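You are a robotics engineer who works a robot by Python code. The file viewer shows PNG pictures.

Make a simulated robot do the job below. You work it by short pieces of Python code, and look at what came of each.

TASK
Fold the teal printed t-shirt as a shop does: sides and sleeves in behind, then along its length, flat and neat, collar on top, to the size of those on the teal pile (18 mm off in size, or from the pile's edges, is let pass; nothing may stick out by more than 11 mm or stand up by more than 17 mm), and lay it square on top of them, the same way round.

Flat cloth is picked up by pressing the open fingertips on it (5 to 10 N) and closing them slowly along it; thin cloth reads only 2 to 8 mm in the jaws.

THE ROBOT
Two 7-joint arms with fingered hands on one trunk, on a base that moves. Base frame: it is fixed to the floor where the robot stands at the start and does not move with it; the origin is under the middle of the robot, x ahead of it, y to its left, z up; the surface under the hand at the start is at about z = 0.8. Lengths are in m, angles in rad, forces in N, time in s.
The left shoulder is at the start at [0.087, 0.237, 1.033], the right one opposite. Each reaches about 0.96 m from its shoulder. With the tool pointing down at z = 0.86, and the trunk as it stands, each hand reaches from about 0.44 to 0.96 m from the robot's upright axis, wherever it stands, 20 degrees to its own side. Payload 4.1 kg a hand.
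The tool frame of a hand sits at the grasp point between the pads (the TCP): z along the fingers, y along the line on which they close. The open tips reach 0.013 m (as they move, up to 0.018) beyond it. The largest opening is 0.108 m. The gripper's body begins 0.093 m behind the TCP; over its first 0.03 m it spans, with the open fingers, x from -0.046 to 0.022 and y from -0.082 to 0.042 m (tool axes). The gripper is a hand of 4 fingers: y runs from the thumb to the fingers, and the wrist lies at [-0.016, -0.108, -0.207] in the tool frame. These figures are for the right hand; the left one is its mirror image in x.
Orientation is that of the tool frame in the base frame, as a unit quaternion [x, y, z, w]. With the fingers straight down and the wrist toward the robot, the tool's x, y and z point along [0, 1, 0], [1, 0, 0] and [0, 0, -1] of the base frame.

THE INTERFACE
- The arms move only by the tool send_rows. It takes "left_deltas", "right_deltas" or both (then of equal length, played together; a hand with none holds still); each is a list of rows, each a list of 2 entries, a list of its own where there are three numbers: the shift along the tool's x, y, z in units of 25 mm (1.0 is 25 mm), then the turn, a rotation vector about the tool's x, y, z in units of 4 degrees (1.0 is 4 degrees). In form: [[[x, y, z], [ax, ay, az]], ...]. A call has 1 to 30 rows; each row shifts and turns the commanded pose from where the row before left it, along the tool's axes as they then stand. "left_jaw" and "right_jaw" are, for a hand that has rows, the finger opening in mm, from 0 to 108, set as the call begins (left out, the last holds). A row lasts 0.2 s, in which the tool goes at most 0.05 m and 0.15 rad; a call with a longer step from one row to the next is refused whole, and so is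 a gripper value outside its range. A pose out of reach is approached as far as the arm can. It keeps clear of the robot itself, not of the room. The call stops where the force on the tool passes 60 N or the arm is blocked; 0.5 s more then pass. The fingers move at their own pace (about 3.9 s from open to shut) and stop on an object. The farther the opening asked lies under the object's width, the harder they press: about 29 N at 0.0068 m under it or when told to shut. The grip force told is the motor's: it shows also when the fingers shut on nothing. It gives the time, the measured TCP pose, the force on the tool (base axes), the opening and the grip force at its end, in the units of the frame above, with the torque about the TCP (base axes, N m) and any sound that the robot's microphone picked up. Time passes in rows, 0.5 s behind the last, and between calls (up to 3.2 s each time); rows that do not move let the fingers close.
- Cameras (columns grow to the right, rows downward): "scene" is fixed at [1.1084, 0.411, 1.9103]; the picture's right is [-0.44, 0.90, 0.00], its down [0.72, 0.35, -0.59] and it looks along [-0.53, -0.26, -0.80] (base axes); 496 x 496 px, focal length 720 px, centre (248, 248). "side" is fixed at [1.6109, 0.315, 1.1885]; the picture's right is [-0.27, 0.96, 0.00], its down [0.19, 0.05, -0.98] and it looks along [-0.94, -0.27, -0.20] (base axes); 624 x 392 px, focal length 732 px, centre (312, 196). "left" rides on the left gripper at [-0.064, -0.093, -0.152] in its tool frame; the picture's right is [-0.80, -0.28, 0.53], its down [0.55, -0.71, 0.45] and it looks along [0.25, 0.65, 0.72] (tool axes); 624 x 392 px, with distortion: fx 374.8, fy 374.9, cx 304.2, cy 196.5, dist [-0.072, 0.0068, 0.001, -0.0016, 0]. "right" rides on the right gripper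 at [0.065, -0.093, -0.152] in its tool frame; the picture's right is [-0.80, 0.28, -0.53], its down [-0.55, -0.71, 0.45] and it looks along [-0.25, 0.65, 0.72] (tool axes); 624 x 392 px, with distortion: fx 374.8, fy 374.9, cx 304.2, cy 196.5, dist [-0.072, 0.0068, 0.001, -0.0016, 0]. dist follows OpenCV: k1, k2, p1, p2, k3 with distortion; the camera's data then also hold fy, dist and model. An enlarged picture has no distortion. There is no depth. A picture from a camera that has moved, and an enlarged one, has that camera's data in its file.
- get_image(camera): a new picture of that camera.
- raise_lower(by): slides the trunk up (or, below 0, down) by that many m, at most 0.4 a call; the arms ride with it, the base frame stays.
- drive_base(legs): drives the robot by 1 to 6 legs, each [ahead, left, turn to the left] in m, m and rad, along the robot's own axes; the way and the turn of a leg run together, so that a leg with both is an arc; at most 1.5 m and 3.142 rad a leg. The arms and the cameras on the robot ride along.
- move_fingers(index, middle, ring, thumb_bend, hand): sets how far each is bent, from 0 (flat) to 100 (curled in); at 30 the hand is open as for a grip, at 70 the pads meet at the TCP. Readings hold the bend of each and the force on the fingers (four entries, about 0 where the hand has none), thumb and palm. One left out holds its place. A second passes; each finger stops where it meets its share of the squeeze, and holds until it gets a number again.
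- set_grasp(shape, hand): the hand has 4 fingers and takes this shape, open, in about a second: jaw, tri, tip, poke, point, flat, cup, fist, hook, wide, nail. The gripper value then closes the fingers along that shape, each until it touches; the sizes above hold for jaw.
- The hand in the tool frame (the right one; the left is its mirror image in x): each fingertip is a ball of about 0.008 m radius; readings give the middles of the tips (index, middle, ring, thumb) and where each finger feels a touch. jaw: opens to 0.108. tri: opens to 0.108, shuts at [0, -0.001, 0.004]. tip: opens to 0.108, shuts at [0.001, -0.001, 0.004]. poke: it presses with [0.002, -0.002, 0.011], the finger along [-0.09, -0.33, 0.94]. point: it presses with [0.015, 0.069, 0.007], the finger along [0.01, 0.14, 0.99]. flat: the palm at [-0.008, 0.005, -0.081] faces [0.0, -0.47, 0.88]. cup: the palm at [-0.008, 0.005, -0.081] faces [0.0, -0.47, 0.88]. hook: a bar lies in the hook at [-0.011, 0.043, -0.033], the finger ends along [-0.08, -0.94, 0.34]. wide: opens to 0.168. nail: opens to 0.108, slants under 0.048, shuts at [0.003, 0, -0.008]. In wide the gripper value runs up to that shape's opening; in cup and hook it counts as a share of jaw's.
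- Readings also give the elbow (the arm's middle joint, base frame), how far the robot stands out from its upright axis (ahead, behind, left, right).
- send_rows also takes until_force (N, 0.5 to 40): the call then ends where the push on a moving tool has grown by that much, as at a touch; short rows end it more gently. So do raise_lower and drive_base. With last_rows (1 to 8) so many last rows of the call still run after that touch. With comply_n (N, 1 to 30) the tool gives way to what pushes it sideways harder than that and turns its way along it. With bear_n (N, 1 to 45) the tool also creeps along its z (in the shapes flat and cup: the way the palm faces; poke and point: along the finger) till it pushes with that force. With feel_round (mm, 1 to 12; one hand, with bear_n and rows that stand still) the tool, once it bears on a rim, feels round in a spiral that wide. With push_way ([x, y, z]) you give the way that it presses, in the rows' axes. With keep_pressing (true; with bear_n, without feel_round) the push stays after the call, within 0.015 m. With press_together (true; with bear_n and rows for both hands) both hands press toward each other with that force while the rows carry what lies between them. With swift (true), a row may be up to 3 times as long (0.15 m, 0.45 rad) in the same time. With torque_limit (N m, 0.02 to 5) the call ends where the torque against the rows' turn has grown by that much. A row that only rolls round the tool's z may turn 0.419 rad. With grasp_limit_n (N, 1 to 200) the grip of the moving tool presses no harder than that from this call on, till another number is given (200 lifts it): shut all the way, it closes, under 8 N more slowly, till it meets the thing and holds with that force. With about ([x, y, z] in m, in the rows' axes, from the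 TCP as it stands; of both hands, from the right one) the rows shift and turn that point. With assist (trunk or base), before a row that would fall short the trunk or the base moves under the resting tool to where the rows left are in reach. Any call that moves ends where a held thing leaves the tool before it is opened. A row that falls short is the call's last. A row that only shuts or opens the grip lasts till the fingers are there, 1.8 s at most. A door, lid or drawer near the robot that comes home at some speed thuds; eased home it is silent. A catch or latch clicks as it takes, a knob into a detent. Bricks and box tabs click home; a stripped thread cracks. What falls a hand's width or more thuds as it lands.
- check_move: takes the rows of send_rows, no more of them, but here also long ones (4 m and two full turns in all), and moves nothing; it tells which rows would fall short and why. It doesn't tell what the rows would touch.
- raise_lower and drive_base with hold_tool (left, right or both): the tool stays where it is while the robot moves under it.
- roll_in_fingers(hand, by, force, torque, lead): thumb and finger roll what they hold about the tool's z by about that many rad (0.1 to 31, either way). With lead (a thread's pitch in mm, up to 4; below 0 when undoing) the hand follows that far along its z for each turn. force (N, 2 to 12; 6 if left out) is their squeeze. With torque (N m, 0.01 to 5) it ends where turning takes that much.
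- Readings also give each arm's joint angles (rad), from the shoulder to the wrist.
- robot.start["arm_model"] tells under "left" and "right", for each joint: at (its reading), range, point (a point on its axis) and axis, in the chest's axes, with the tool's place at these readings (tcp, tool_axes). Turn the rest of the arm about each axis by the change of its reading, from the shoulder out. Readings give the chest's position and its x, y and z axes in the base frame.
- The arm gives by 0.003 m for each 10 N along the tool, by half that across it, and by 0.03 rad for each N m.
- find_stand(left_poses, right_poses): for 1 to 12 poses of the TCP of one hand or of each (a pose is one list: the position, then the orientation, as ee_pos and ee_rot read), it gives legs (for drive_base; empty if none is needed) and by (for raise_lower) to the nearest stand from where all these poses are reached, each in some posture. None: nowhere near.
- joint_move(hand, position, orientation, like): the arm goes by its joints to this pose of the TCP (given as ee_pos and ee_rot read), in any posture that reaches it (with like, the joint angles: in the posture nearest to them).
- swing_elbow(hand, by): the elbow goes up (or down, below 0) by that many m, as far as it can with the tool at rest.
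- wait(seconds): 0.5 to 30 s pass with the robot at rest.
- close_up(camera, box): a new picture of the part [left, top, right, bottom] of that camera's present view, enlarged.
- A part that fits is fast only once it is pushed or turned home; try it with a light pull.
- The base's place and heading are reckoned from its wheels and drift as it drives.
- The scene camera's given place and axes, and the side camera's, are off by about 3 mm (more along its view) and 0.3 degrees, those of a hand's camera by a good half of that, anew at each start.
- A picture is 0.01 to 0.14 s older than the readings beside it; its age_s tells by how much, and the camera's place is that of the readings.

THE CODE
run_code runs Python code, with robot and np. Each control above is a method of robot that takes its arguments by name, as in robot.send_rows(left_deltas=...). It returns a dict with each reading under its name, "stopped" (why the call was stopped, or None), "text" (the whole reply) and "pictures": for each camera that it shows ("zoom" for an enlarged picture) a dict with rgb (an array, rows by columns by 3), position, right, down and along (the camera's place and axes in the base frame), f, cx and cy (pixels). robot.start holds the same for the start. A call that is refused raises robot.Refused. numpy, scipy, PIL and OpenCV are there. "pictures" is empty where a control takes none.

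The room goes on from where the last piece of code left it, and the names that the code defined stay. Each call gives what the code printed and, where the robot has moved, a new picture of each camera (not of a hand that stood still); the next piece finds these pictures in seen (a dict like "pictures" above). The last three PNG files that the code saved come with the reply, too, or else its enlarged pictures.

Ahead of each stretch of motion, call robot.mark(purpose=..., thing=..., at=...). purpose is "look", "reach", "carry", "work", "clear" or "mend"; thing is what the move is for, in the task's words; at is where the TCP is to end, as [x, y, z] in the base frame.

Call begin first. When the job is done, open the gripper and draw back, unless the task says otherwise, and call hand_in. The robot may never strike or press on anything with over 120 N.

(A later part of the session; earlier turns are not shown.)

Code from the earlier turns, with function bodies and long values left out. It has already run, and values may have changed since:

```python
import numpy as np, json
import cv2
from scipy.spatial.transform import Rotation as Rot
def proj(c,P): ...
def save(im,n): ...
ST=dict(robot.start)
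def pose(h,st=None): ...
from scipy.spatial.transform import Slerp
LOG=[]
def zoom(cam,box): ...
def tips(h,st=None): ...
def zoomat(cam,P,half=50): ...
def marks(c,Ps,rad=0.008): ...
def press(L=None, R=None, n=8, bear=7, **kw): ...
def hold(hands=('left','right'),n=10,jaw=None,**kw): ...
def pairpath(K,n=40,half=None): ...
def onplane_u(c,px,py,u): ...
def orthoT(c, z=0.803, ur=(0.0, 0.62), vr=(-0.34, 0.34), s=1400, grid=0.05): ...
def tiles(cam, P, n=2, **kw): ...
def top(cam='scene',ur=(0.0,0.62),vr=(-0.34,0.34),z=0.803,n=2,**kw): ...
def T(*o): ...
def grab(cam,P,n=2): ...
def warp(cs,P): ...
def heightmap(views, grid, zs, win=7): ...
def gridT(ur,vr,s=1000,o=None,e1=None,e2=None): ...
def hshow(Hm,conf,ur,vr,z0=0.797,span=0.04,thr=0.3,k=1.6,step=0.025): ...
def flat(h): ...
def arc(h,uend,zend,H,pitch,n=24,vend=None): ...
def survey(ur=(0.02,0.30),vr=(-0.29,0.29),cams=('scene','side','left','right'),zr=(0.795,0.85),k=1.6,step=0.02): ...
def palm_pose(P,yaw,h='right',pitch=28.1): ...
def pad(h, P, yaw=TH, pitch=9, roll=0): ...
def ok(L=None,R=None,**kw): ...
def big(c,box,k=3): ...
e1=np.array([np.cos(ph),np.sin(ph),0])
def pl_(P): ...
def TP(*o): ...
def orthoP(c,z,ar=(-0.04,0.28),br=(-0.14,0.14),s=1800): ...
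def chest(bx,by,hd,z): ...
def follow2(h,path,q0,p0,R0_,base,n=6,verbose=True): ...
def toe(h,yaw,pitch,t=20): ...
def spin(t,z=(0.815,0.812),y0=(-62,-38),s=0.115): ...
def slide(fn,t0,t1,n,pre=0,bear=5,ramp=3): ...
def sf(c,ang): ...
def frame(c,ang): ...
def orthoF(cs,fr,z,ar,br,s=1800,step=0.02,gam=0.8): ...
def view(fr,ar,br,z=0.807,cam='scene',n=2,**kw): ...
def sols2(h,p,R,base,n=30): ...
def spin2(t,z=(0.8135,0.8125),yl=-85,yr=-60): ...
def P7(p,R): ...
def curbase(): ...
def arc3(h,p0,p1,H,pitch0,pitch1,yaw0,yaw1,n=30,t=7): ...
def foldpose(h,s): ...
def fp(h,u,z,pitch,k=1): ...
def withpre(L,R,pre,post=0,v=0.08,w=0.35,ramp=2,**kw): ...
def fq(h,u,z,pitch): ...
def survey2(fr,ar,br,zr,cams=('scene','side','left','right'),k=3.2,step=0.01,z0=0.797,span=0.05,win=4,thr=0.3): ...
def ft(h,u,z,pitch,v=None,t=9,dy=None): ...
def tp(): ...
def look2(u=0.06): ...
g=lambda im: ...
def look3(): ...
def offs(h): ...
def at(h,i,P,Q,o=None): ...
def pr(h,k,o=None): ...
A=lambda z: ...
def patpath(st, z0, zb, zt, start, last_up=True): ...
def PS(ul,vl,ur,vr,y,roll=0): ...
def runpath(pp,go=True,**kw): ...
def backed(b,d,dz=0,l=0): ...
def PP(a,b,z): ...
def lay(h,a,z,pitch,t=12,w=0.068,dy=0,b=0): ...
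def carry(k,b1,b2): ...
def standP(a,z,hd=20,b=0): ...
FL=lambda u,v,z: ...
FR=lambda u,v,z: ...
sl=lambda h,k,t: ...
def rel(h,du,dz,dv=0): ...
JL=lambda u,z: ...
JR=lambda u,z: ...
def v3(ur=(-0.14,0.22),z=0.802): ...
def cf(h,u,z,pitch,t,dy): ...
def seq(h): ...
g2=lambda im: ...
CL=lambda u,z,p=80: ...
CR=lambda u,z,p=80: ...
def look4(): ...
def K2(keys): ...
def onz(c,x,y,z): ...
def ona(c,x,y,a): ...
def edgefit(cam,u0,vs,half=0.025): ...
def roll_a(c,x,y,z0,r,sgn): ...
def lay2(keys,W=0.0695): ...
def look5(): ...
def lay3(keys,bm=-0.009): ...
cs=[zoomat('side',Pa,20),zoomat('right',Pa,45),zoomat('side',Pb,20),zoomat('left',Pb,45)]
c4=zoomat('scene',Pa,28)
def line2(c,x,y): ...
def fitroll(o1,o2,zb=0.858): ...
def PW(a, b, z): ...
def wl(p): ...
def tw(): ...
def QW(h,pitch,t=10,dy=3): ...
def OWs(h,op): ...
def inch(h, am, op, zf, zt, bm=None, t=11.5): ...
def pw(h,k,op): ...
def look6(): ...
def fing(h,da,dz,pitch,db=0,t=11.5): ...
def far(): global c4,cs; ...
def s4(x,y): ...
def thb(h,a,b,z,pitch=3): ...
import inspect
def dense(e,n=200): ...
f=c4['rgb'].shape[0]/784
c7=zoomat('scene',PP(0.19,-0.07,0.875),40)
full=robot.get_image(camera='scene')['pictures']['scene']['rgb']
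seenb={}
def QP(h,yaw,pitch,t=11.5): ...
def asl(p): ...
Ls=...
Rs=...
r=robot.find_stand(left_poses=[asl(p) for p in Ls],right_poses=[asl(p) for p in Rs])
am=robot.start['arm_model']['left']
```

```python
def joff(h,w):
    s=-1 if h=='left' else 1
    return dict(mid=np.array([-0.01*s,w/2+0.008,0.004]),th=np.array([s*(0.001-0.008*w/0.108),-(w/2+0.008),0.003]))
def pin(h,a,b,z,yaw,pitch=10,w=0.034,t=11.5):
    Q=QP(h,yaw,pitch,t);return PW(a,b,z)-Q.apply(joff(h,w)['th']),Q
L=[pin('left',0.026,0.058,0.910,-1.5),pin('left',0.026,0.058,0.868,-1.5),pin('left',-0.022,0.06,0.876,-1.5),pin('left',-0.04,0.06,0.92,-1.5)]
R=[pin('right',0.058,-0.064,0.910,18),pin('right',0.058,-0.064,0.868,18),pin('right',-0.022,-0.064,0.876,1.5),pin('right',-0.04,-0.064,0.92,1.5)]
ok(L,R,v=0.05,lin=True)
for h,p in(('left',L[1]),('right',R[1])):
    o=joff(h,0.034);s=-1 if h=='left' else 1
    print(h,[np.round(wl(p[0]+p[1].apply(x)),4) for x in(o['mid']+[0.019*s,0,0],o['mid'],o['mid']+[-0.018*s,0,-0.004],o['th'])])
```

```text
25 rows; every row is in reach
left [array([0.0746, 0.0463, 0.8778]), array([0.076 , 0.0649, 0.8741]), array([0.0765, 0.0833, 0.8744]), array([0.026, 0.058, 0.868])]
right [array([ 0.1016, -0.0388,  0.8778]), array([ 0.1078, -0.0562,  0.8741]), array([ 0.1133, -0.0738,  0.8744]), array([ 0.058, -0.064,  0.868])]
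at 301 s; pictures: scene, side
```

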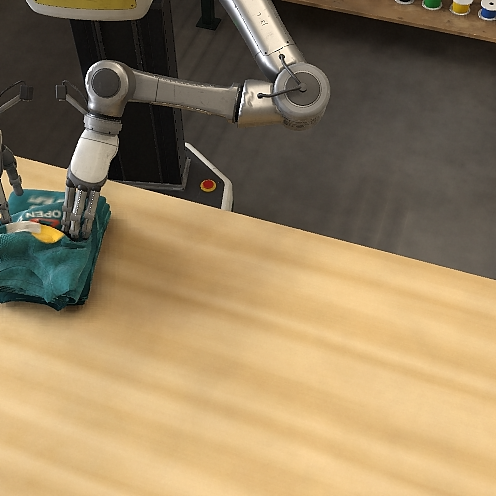

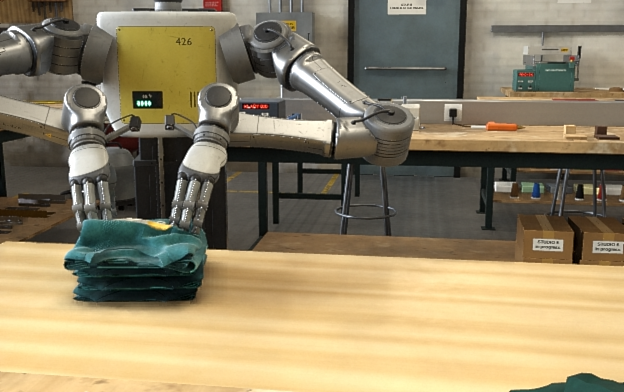

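```python
robot.mark(purpose='mend',thing='teal t-shirt, fold edge',at=L[0][0].tolist())
def up(h,dz,da=0): p,Q=pose(h);return p+[0,0,dz]+da*e1,Q
pp={}
for h,goal in(('left',L[0]),('right',R[0])):
    p0,Q0=pose(h);sl=Slerp([0,1],Rot.concatenate([Q0,goal[1]]));N=18;out=[]
    for i in range(1,N+1):
        t=i/N;s=np.clip((t-0.15)/0.85,0,1);s=s*s*(3-2*s);zt=1-(1-min(1,t/0.35))**2
        P=p0+(goal[0]-p0)*[s,s,zt];out.append((P,sl(s)))
    pp[h]=out
r=runpath(pp,left_jaw=34,right_jaw=34);tw()
a=zoomat('side',PP(0.11,0,0.885),46)['rgb'];b=zoomat('scene',PP(0.11,0.02,0.88),72)['rgb']
save(g(np.hstack([a,cv2.resize(b,(a.shape[0],)*2)])),'a.png')
```

```text
18 every row is in reach
left fingertips at the last pose, as now bent (base frame): [[0.542, -0.237, 0.933], [0.541, -0.218, 0.928], [0.534, -0.201, 0.93], [0.449, -0.257, 0.912]]
right fingertips at the last pose, as now bent (base frame): [[0.592, -0.296, 0.933], [0.604, -0.308, 0.927], [0.616, -0.325, 0.928], [0.521, -0.363, 0.911]]
stopped: None t 305.1 chest [-0.0118, -0.4909, 1.1779]
left uvz [ 0.0868 -0.4116  0.9194] xy [ 0.4747 -0.2501] F [-1.9, -1.4, -0.7] open 0.0326 grip 0.0 ff [0.0, 0.0, 0.0, 0.0, 0.0, 0.0] q [0.869, 0.801, -1.201, 2.395, 0.257, -1.545, 1.656]
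right uvz [ 0.1416 -0.5148  0.9198] xy [ 0.5425 -0.3453] F [-1.2, -0.6, -1.2] open 0.0322 grip 0.1 ff [0.1, 0.1, 0.0, 0.1, 0.1, 0.0] q [1.253, 0.997, -1.592, 2.276, 0.344, -0.991, 1.737]
left err [ 0.1 -0.1 -0.6]
right err [ 0.6 -0.1 -0.2]
left [[0.0736, 0.0463, 0.918], [0.0755, 0.0651, 0.915], [0.0782, 0.0826, 0.9156], [0.0264, 0.0582, 0.909]] 0.0326 [58.0, 58.0, 57.0, 58.0] [0.0, 0.0, 0.0, 0.0, 0.0, 0.0]
right [[0.1032, -0.0395, 0.9197], [0.1088, -0.0558, 0.9156], [0.1137, -0.0733, 0.9164], [0.0591, -0.0652, 0.9094]] 0.0322 [58.0, 57.0, 57.0, 59.0] [0.1, 0.1, 0.0, 0.1, 0.1, 0.0]
at 305 s; pictures: scene, right, left, side, a.png
```

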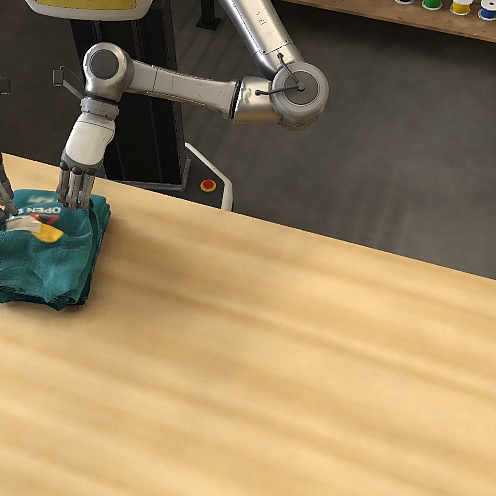

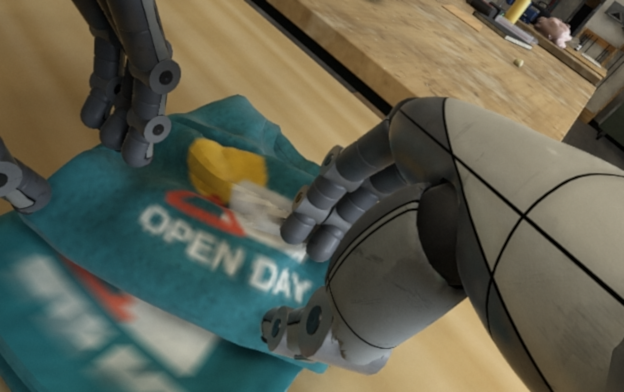

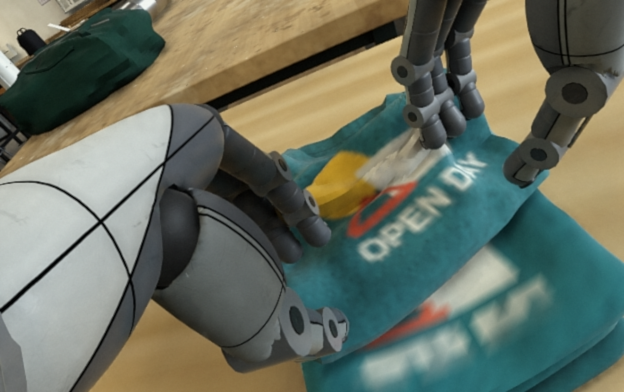

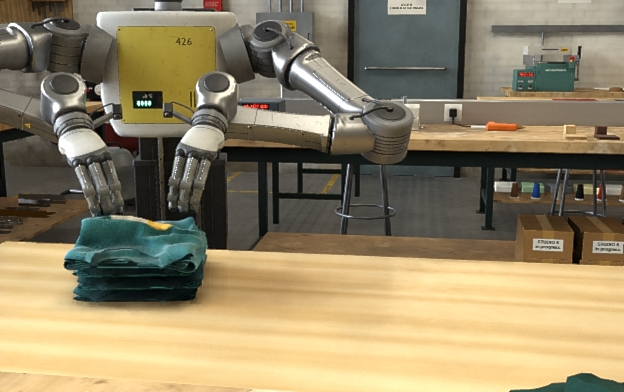

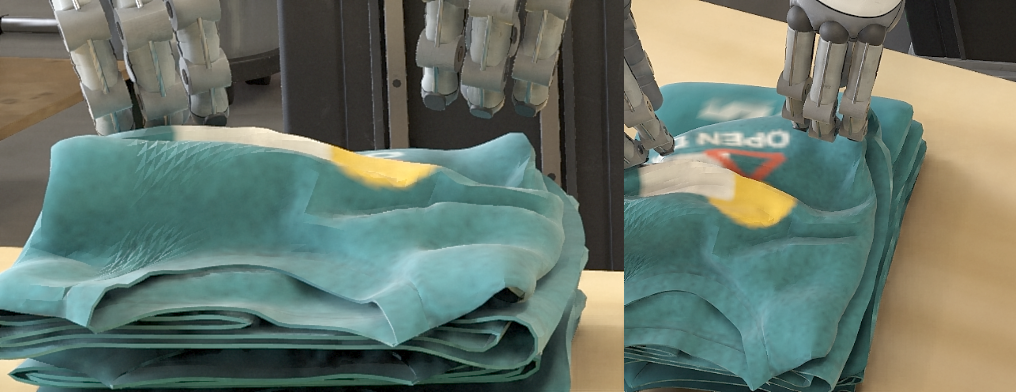

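```python
cl=zoom('left',[270,120,590,392]);cr=zoom('right',[0,120,340,392]);c5=zoomat('scene',PP(0.05,0.02,0.88),56)
print(cl['rgb'].shape,cr['rgb'].shape,c5['rgb'].shape)
def draw(c,s,n):
    im=g(cv2.resize(c['rgb'],None,fx=s,fy=s)).copy()
    for a_ in(0.02,0.04,0.06,0.08,0.10):
        for b_ in(-0.09,-0.06,-0.03,0,0.03,0.06,0.09):
            u,v=proj(c,PP(a_,b_-(0.005 if n!='c.png' else 0),0.877));cv2.circle(im,(int(u*s),int(v*s)),3,(255,0,0) if a_ in(0.04,0.08) else (255,255,0),-1)
    save(im,n)
draw(cl,2,'a.png');draw(cr,2,'b.png');draw(c5,2,'c.png')
```

```text
(388, 624, 3) (388, 624, 3) (496, 496, 3)
at 305 s; pictures: a.png, b.png, c.png
```

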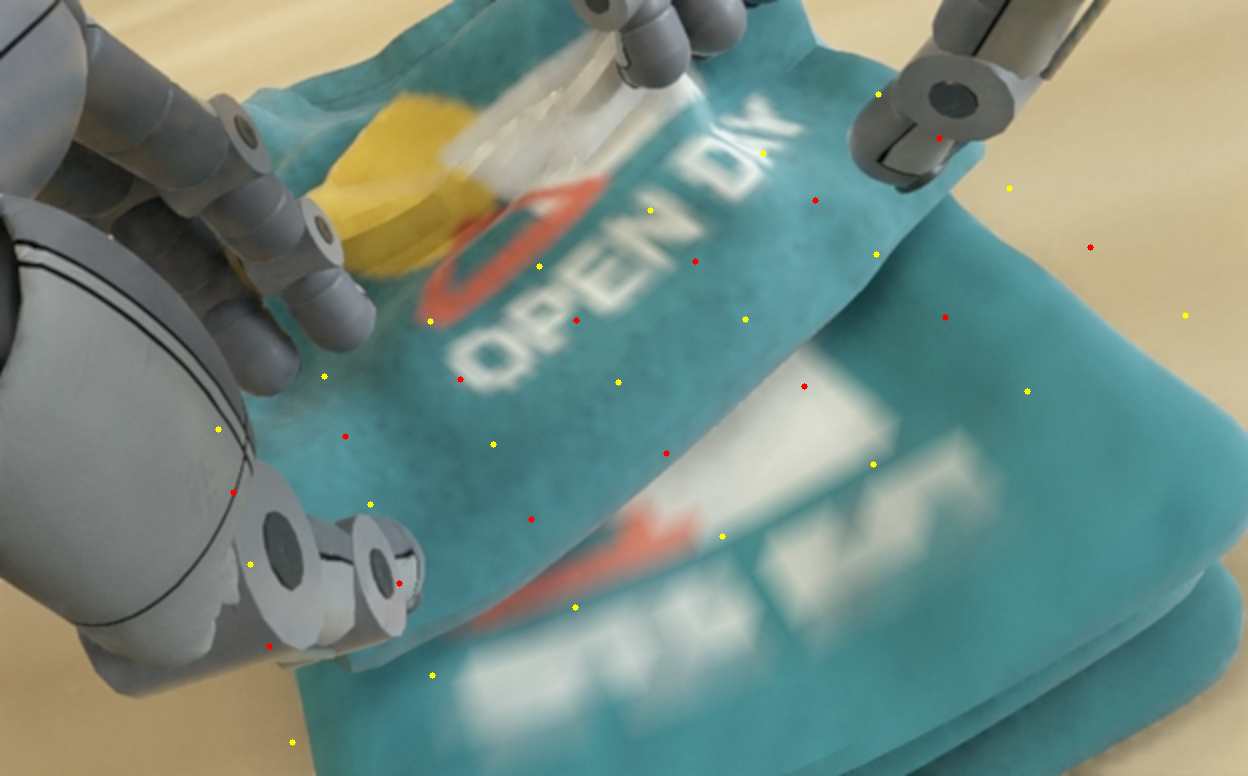

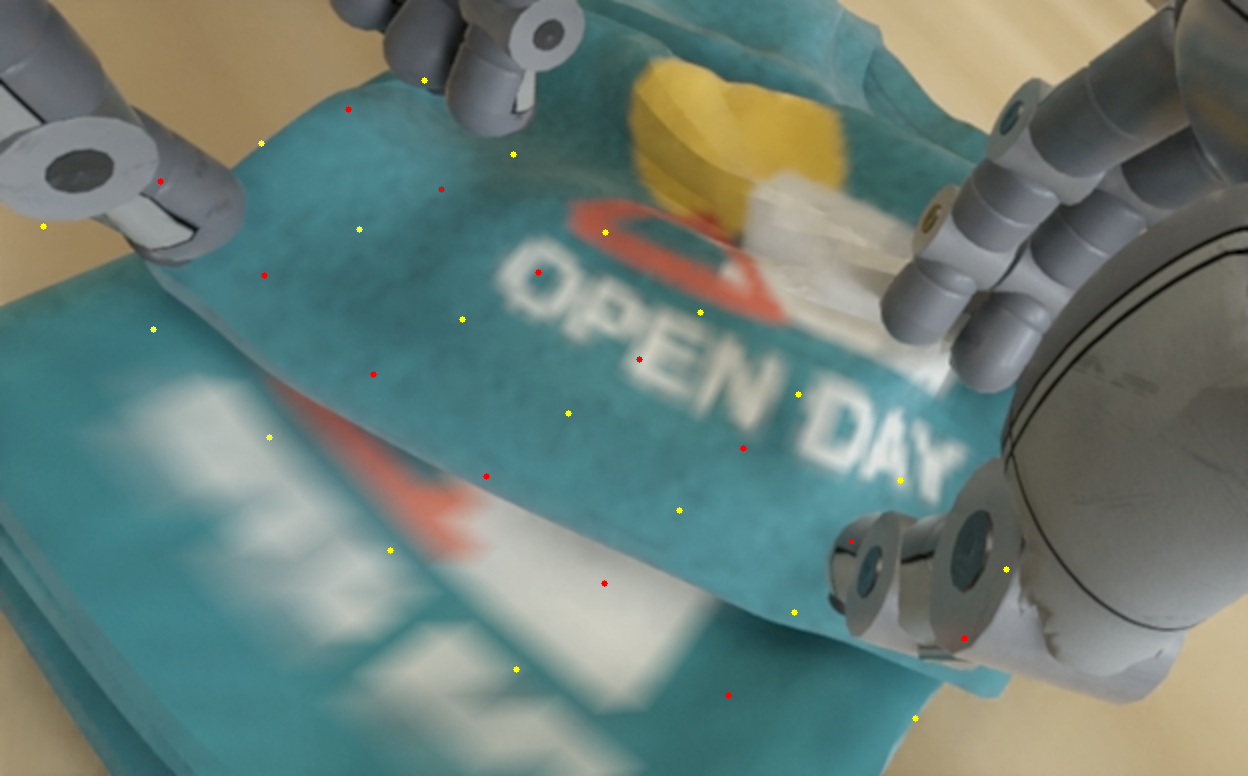

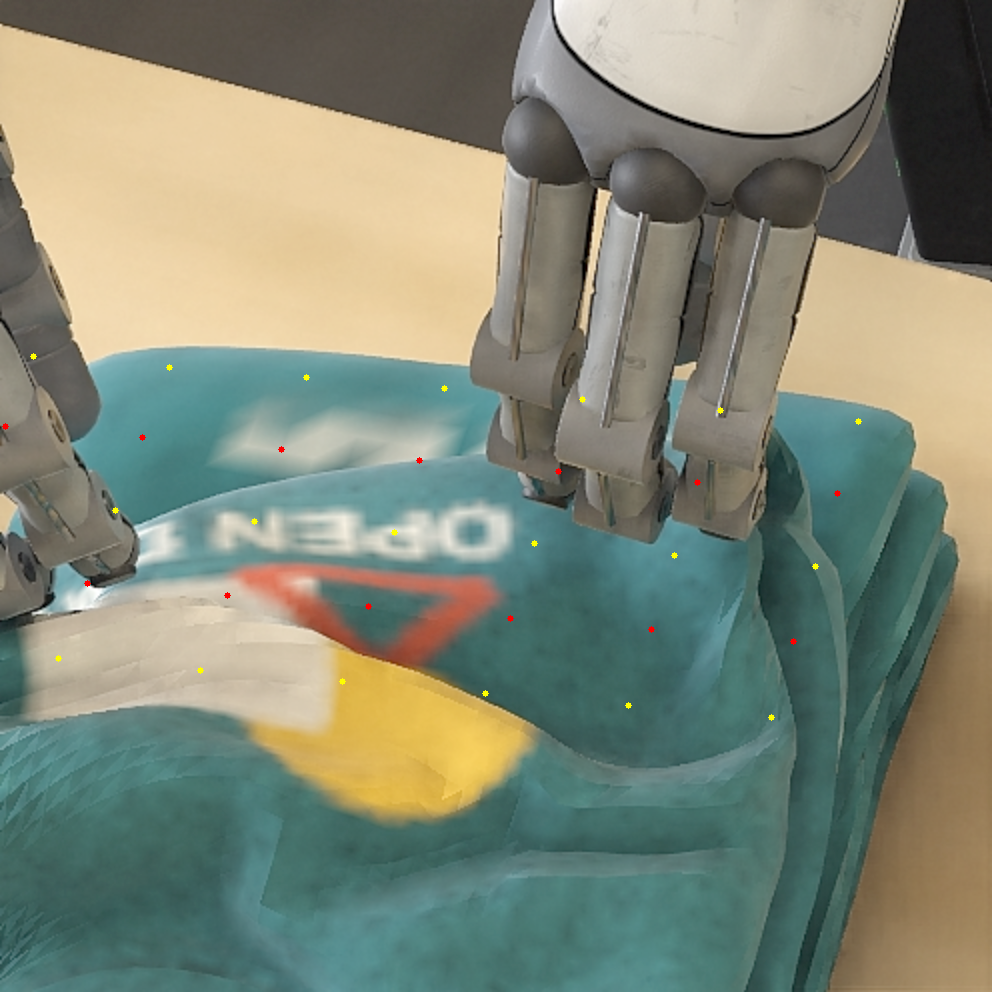

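```python
gl=pin('left',0.021,0.058,0.869,-1.5);gr=pin('right',0.049,-0.063,0.869,18)
L=[pin('left',0.019,0.058,0.895,-1.5),gl];R=[pin('right',0.047,-0.0637,0.895,18),gr]
robot.mark(purpose='mend',thing='teal t-shirt, fold edge',at=gl[0].tolist())
r=withpre(L,R,0,post=2,v=0.04);tw()
def lk(n='a.png'):
    a=zoomat('side',PP(0.11,0,0.885),46)['rgb'];b=zoomat('scene',PP(0.11,0.02,0.88),72)['rgb']
    save(g(np.hstack([a,cv2.resize(b,(a.shape[0],)*2)])),n)
    global cl,cr
    cl=zoom('left',[220,90,600,392]);cr=zoom('right',[24,90,404,392]);save(g(np.hstack([cl['rgb'],cr['rgb']])),'b.png')
lk()
```

```text
stopped: None t 307.6 chest [-0.0132, -0.4913, 1.1775]
left uvz [ 0.0813 -0.4122  0.881 ] xy [ 0.4694 -0.2514] F [-2.7, 0.1, 3.2] open 0.0324 grip 0.0 ff [0.0, 0.1, 0.1, 0.1, 0.0, 0.0] q [0.813, 0.792, -1.262, 2.347, 0.159, -1.484, 1.658]
right uvz [ 0.1321 -0.5146  0.8816] xy [ 0.533  -0.3463] F [0.0, -0.3, 7.1] open 0.035 grip 0.1 ff [0.0, 0.0, 0.0, 0.0, 0.1, 0.0] q [1.166, 0.96, -1.618, 2.241, 0.208, -0.984, 1.773]
left err mm [-0.4  0.2  2. ] 10 rows
right err mm [-0.   1.   2.6] 10 rows
left [[0.0696, 0.0471, 0.8808], [0.0696, 0.0654, 0.8769], [0.0731, 0.0829, 0.8775], [0.021, 0.059, 0.8705]] 0.0324 [57.0, 58.0, 57.0, 58.0] [0.0, 0.1, 0.1, 0.1, 0.0, 0.0]
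right [[0.0932, -0.0369, 0.8808], [0.0977, -0.0537, 0.8778], [0.1044, -0.071, 0.8784], [0.05, -0.0629, 0.8709]] 0.035 [57.0, 58.0, 58.0, 56.0] [0.0, 0.0, 0.0, 0.0, 0.1, 0.0]
at 308 s; pictures: scene, right, left, side, a.png, b.png
```

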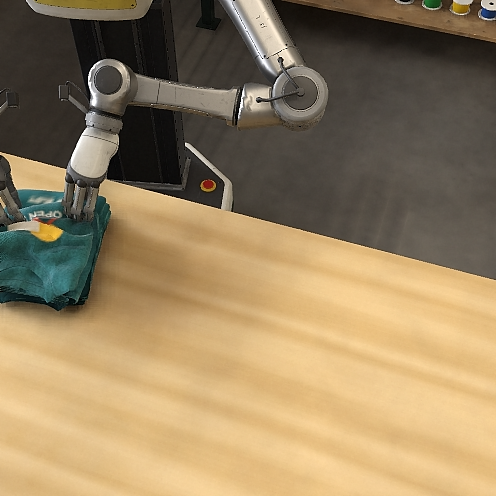

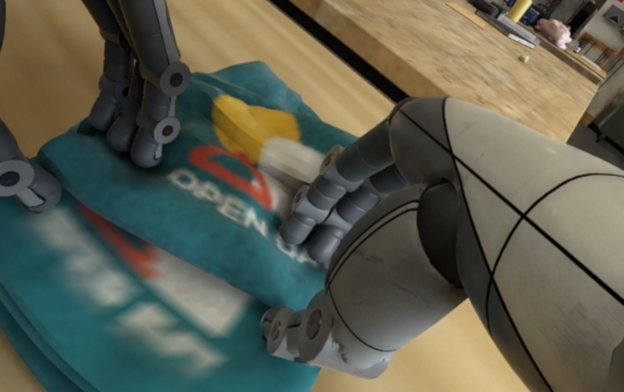

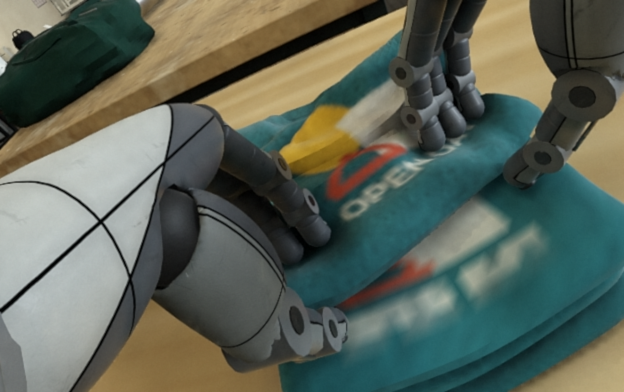

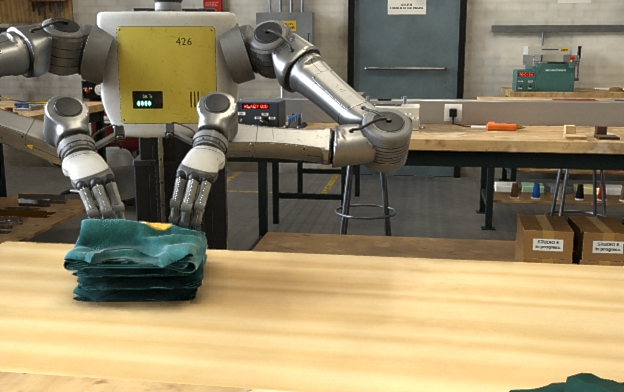

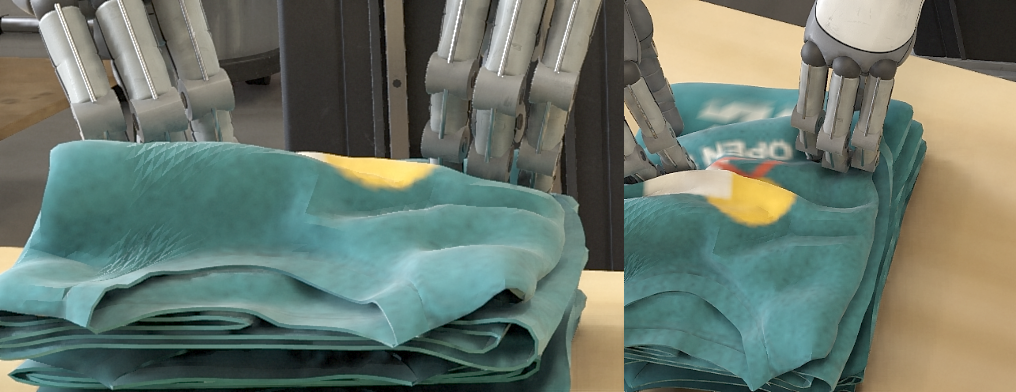

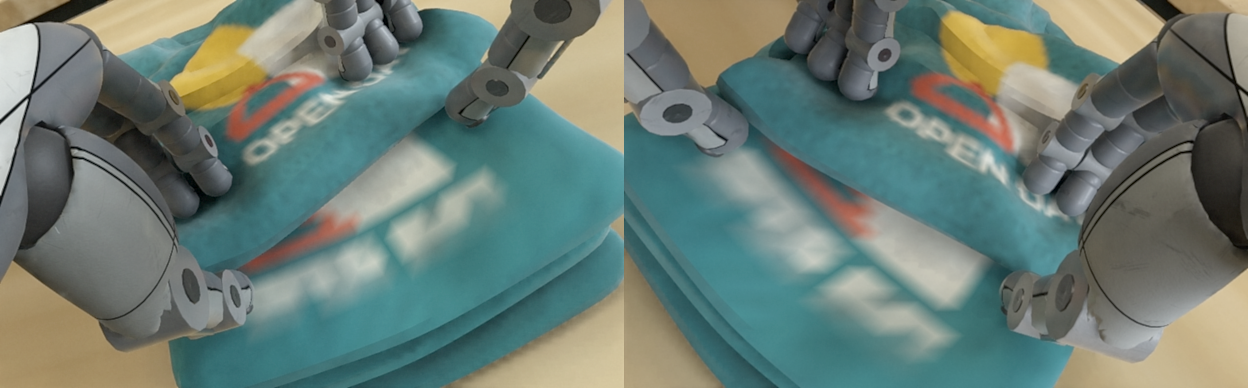

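```python
pp={}
for h,yaw in(('left',-1.5),('right',18)):
    p0,Q0=pose(h);c0=p0+Q0.apply([0,0,0.004]);fw=Rot.from_euler('z',19.5+yaw,degrees=True).apply([1,0,0]);out=[]
    for i in range(1,10):
        s=min(1,i/5);Q=QP(h,yaw,10+7*s);out.append((c0-0.004*s*fw+[0,0,-0.001*s]-Q.apply([0,0,0.004]),Q))
    pp[h]=out
robot.mark(purpose='mend',thing='teal t-shirt, fold edge',at=pp['left'][-1][0].tolist())
r=runpath(pp,left_jaw=0,right_jaw=0);tw();lk()
```

```text
9 every row is in reach
left fingertips at the last pose, as now bent (base frame): [[0.492, -0.254, 0.884], [0.486, -0.236, 0.88], [0.482, -0.219, 0.881], [0.443, -0.258, 0.868]]
right fingertips at the last pose, as now bent (base frame): [[0.543, -0.327, 0.882], [0.554, -0.341, 0.879], [0.566, -0.355, 0.88], [0.512, -0.364, 0.867]]
stopped: None t 309.8 chest [-0.013, -0.4913, 1.1775]
left uvz [ 0.0769 -0.4136  0.8804] xy [ 0.4652 -0.2533] F [0.9, -0.8, 4.8] open 0.0 grip 29.1 ff [0.1, 0.0, 0.0, 0.2, 0.1, 0.1] q [0.759, 0.78, -1.309, 2.353, -0.049, -1.485, 1.674]
right uvz [ 0.1283 -0.5169  0.8809] xy [ 0.5295 -0.3491] F [1.5, 1.1, 7.6] open 0.0 grip 28.7 ff [0.0, 0.1, 0.0, 0.0, 0.0, 0.0] q [1.077, 0.962, -1.599, 2.253, 0.014, -1.014, 1.803]
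left err [ 0.  -0.5  0.5]
right err [ 0.  -0.1  0.4]
left [[0.048, 0.0452, 0.8764], [0.0561, 0.0651, 0.8773], [0.0471, 0.0826, 0.8728], [0.0336, 0.0549, 0.8731]] 0.0 [64.0, 65.0, 71.0, 70.0] [0.1, 0.0, 0.0, 0.2, 0.1, 0.1]
right [[0.069, -0.0436, 0.8767], [0.0815, -0.0608, 0.8773], [0.085, -0.0777, 0.8764], [0.0614, -0.0564, 0.8737]] 0.0 [68.0, 69.0, 70.0, 70.0] [0.0, 0.1, 0.0, 0.0, 0.0, 0.0]
at 310 s; pictures: scene, right, left, side, a.png, b.png
```

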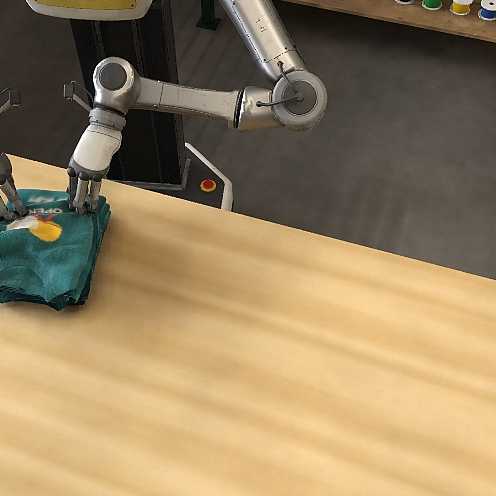

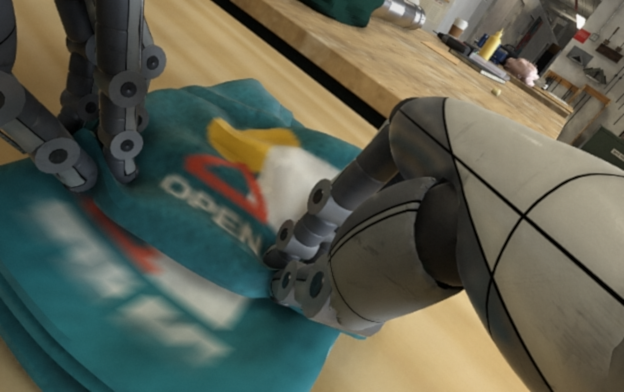

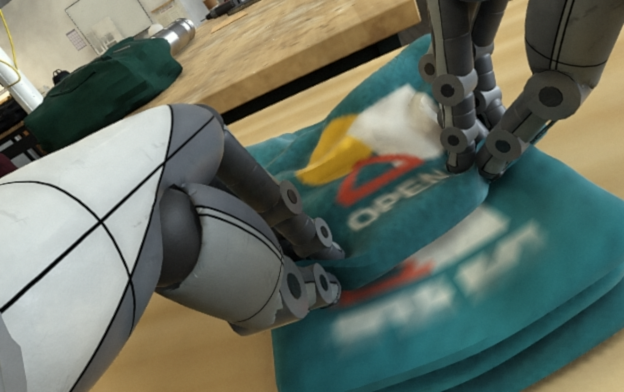

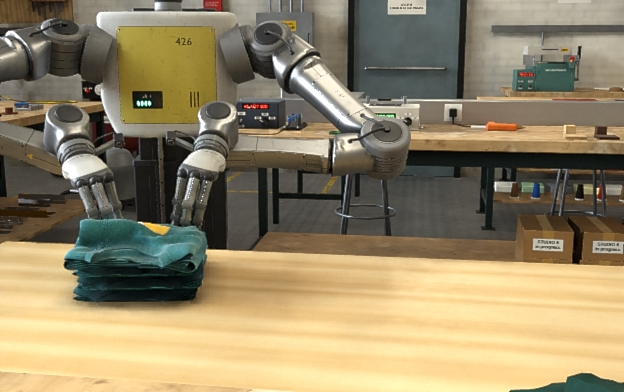

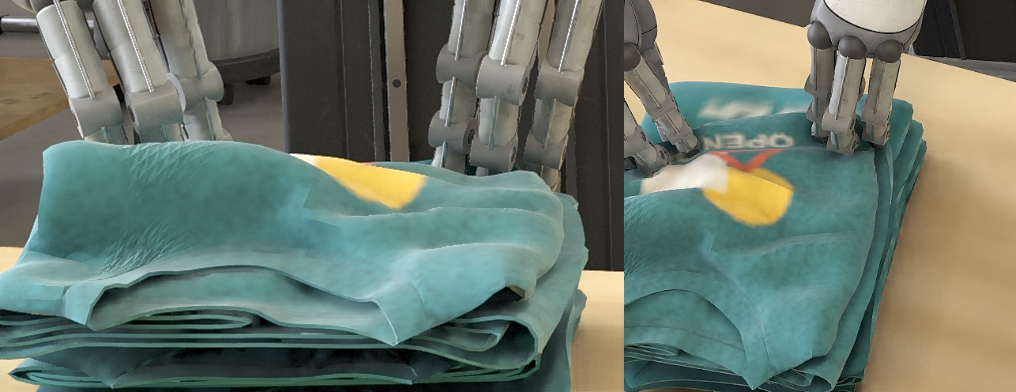

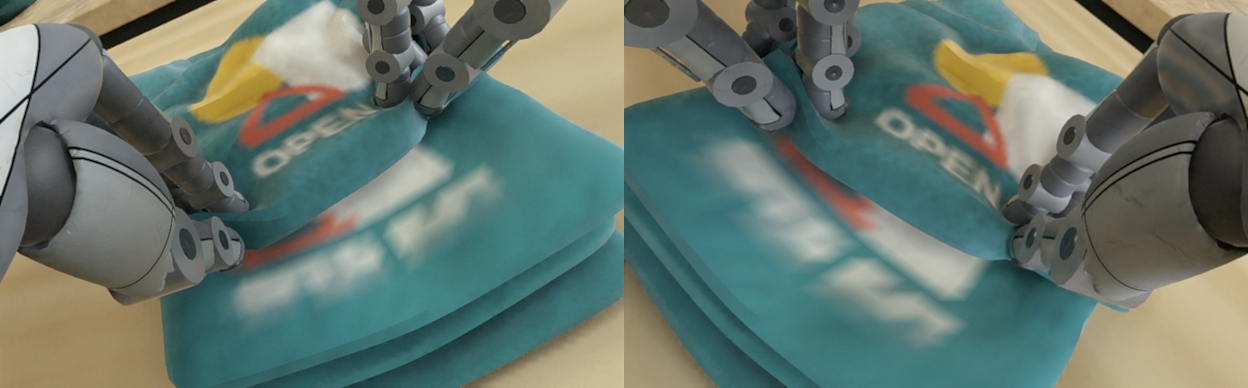

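```python
z1=zoom('left',[400,100,560,220]);z2=zoom('right',[20,100,190,230]);save(g(np.hstack([z1['rgb'],z2['rgb']])),'a.png')
z1=zoom('left',[260,210,420,330]);z2=zoom('right',[220,220,400,350]);save(g(np.hstack([z1['rgb'],z2['rgb']])),'b.png')
```

```text
at 310 s; pictures: a.png, b.png
```

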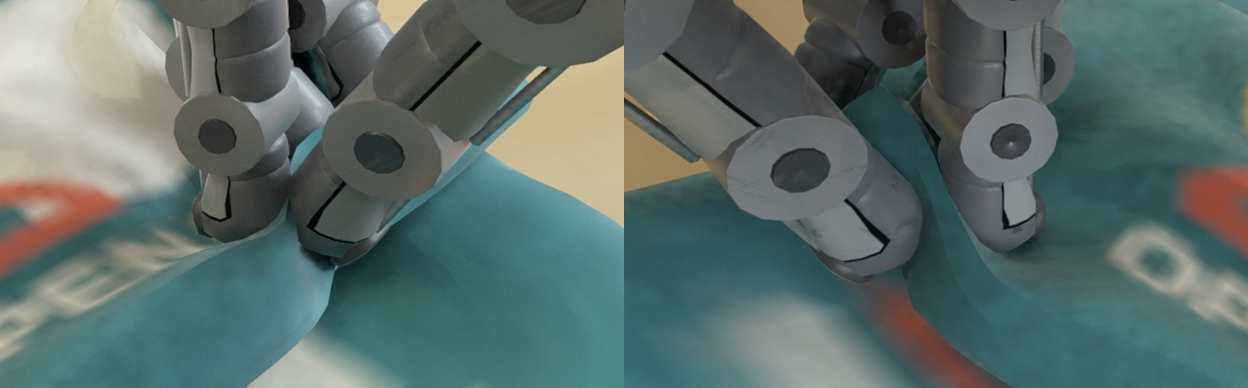

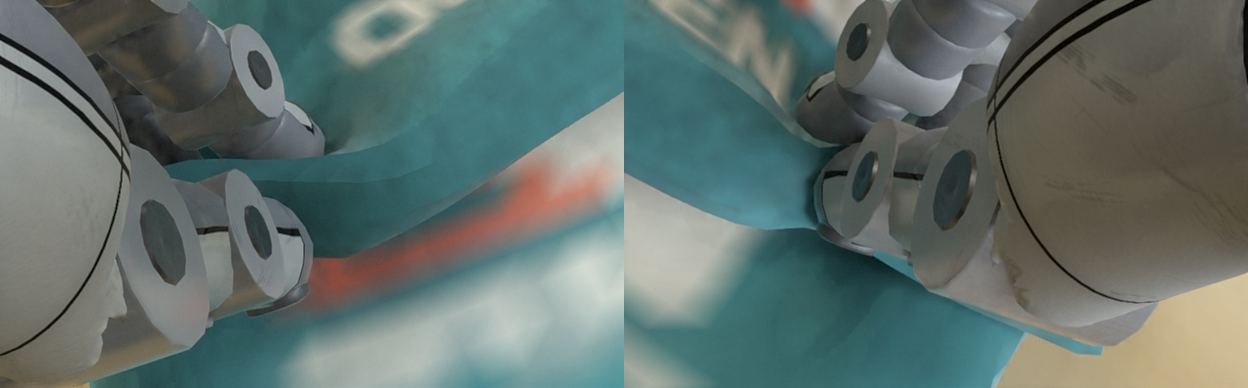

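```python
def cen(h): p,Q=pose(h);return wl(p+Q.apply([0,0,0.004]))
def cp(h,a,b,z,yaw,pitch,t=11.5):
    Q=QP(h,yaw,pitch,t);return PW(a,b,z)-Q.apply([0,0,0.004]),Q
cL,cR=cen('left'),cen('right');print(cL,cR)
L=[cp('left',cL[0]-0.002,cL[1],cL[2]+0.004,-1.5,17),cp('left',cL[0]-0.018,cL[1]+0.001,cL[2]+0.005,-1.5,17)]
R=[cp('right',cR[0]-0.005,cR[1]-0.001,cR[2]+0.003,17,17),cp('right',cR[0]-0.044,cR[1]-0.005,cR[2]+0.004,5,17)]
robot.mark(purpose='mend',thing='teal t-shirt, fold edge',at=R[-1][0].tolist())
r=withpre(L,R,0,v=0.035);tw();lk()
```

```text
[0.0412 0.0556 0.8742] [ 0.0686 -0.0541  0.8746]
stopped: None t 312.6 chest [-0.0123, -0.4909, 1.1781]
left uvz [ 0.0597 -0.4157  0.8841] xy [ 0.4484 -0.2576] F [-0.6, -1.5, -1.0] open 0.0 grip 29.1 ff [0.0, 0.0, 0.0, 0.0, 0.0, 0.0] q [0.74, 0.777, -1.318, 2.402, -0.07, -1.534, 1.67]
right uvz [ 0.0858 -0.5314  0.8823] xy [ 0.4893 -0.369 ] F [1.1, 1.9, 1.1] open 0.0 grip 28.9 ff [0.0, 0.1, 0.0, 0.1, 0.0, 0.0] q [1.012, 0.869, -1.613, 2.4, -0.044, -1.442, 1.932]
left err mm [ 0.5  0.8 -1.3] 9 rows
right err mm [-0.1 -0.8 -2.5] 9 rows
left [[0.0308, 0.0467, 0.8801], [0.0377, 0.0667, 0.8807], [0.0298, 0.0841, 0.8765], [0.0164, 0.0564, 0.8768]] 0.0 [64.0, 66.0, 71.0, 70.0] [0.0, 0.0, 0.0, 0.0, 0.0, 0.0]
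right [[0.0275, -0.0495, 0.8786], [0.0346, -0.0695, 0.8789], [0.0317, -0.0872, 0.8778], [0.0178, -0.0601, 0.8756]] 0.0 [67.0, 70.0, 71.0, 71.0] [0.0, 0.1, 0.0, 0.1, 0.0, 0.0]
at 313 s; pictures: scene, right, left, side, a.png, b.png
```

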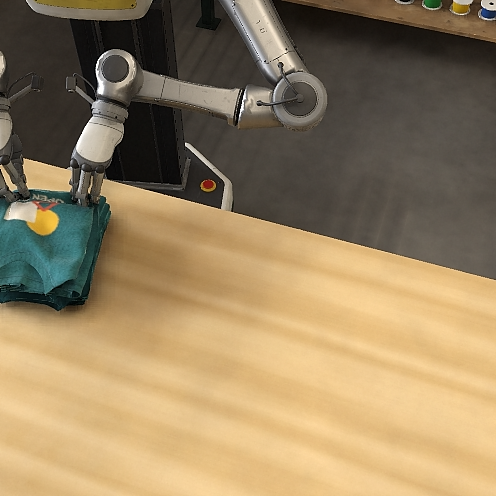

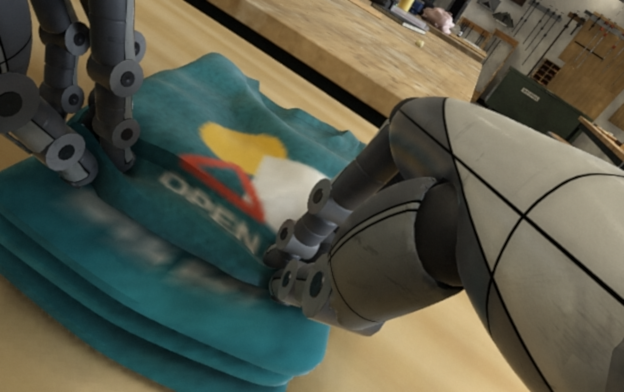

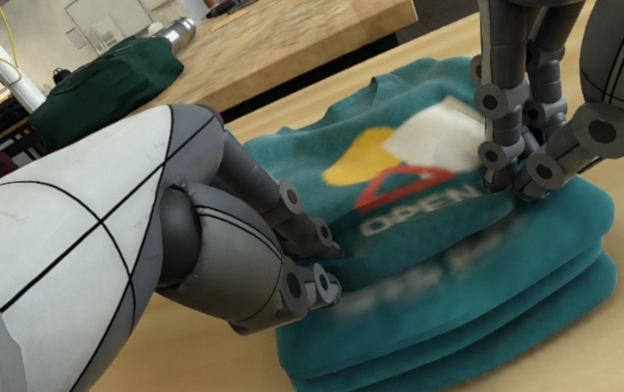

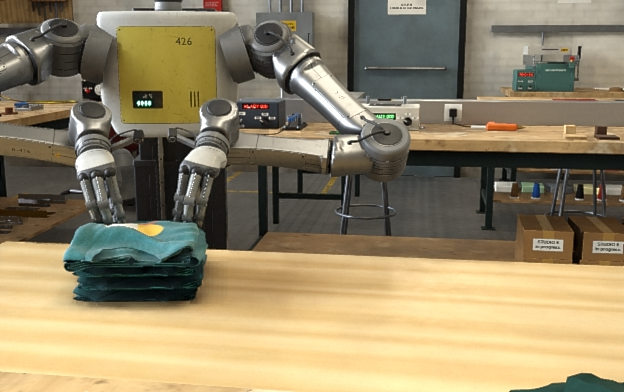

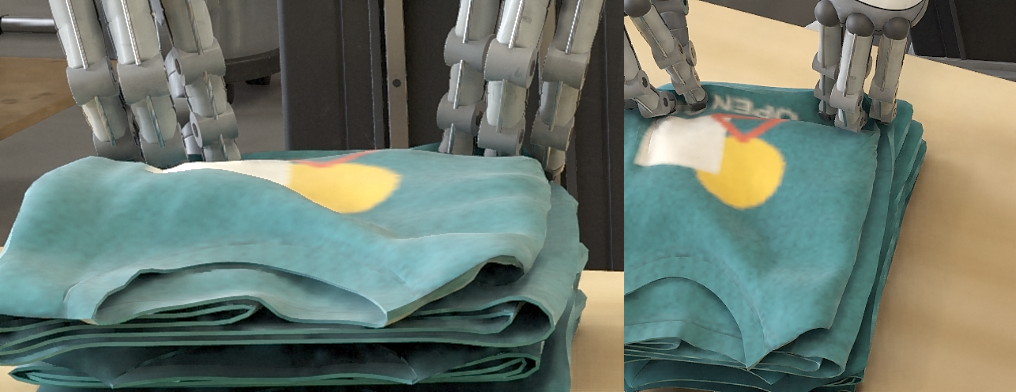

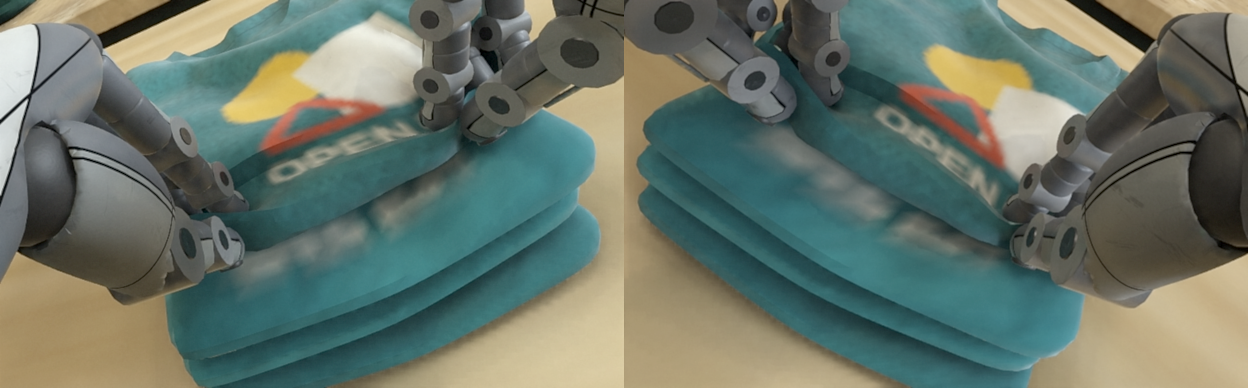

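```python
far()
c7=zoomat('scene',PP(0.15,0.0,0.875),64);save(g(cv2.resize(c7['rgb'],(992,992))),'b.png')
```

```text
at 313 s; pictures: a.png, b.png
```

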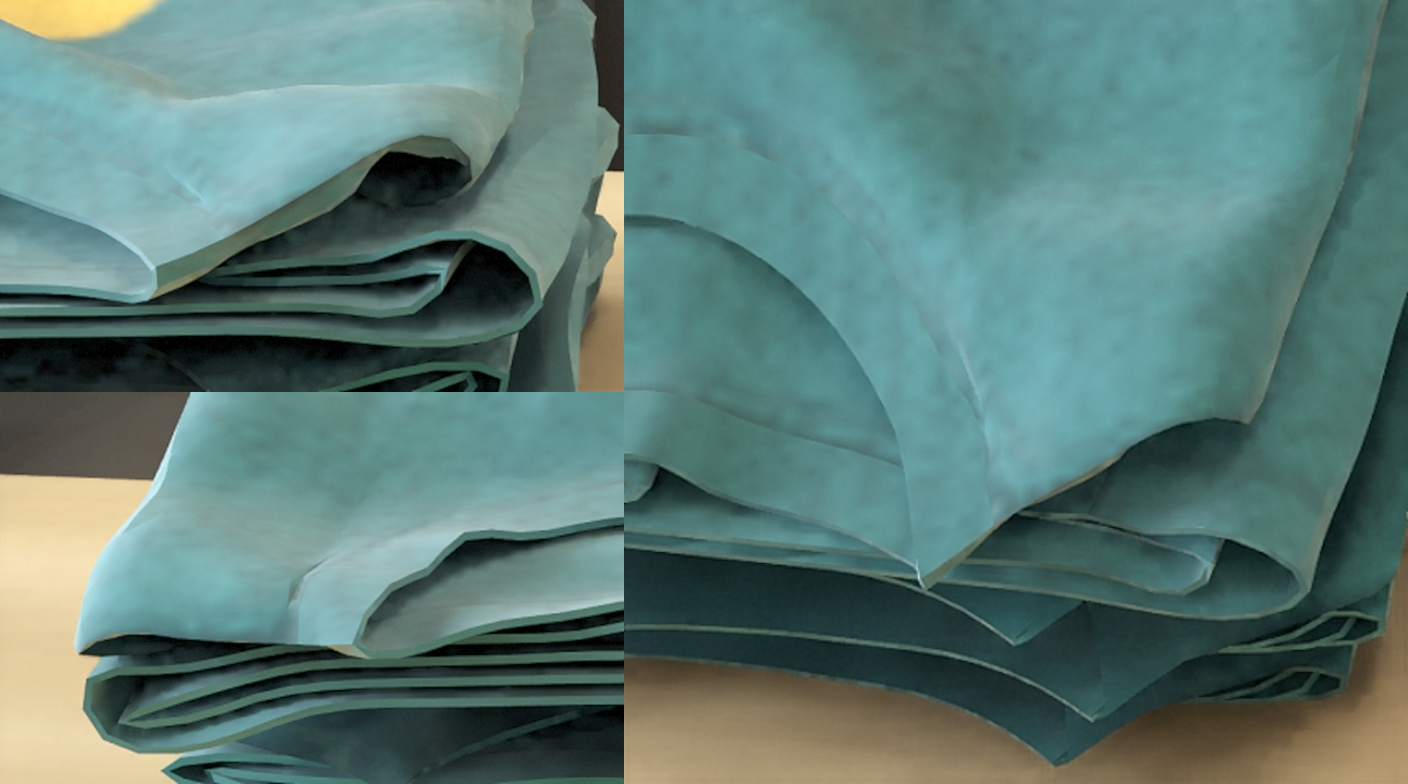

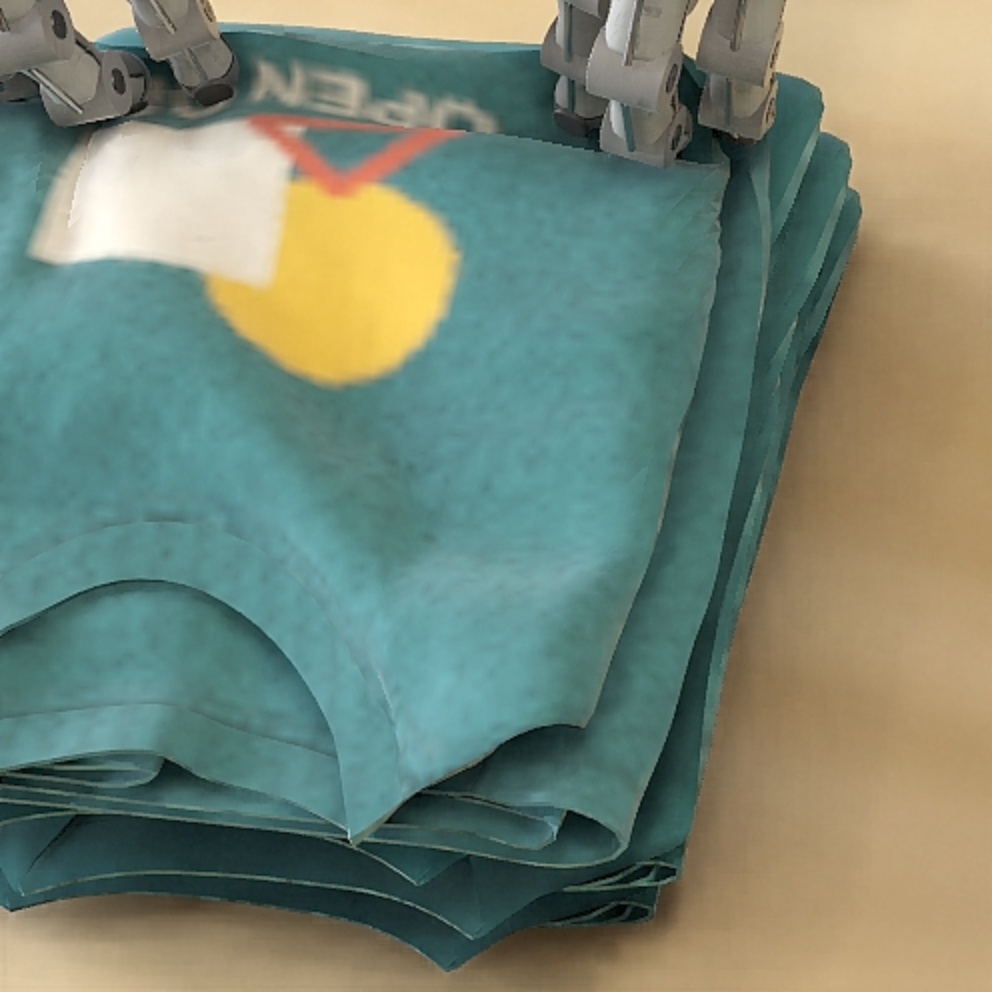

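```python
for n,p,q in [('tipL',(152,297),(922,586)),('hemL',(540,303),(1308,590)),('shL',(468,165),(1250,423)),('hem inner L',(443,272),(1212,566))]:
    print(n,TP((cs[0],*p),s4(*q)))
for a_ in(0.22,0.23,0.24,0.25):
    print(a_,'tipR',ona(cs[1],360,652-392,a_),'shR',ona(cs[1],78,652-392,a_),'hemR',ona(cs[1],85,705-392,a_),'hemR low',ona(cs[1],135,752-392,a_))
```

```text
tipL (array([0.2386, 0.0436, 0.8697]), [array([-1.9, -0.9]), array([1.5, 0.3])])
hemL (array([0.2301, 0.1022, 0.8647]), [array([ 0.3, -0.2]), array([ 0.1, -0. ])])
shL (array([0.2104, 0.0906, 0.8815]), [array([4.2, 1.1]), array([-2.5, -0.7])])
hem inner L (array([0.2305, 0.0877, 0.8701]), [array([1.5, 0.2]), array([-0.7, -0.3])])
0.22 tipR [ 0.22   -0.0609  0.8675] shR [ 0.22   -0.1039  0.8684] hemR [ 0.22   -0.1034  0.8599] hemR low [ 0.22   -0.0963  0.8521]
0.23 tipR [ 0.23   -0.0586  0.8704] shR [ 0.23   -0.1012  0.8714] hemR [ 0.23   -0.1007  0.8629] hemR low [ 0.23   -0.0936  0.8551]
0.24 tipR [ 0.24   -0.0563  0.8733] shR [ 0.24   -0.0984  0.8743] hemR [ 0.24   -0.0979  0.8658] hemR low [ 0.24   -0.091   0.8582]
0.25 tipR [ 0.25   -0.054   0.8763] shR [ 0.25   -0.0957  0.8772] hemR [ 0.25   -0.0952  0.8688] hemR low [ 0.25   -0.0883  0.8613]
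at 313 s; pictures: none, as the robot has not moved
```

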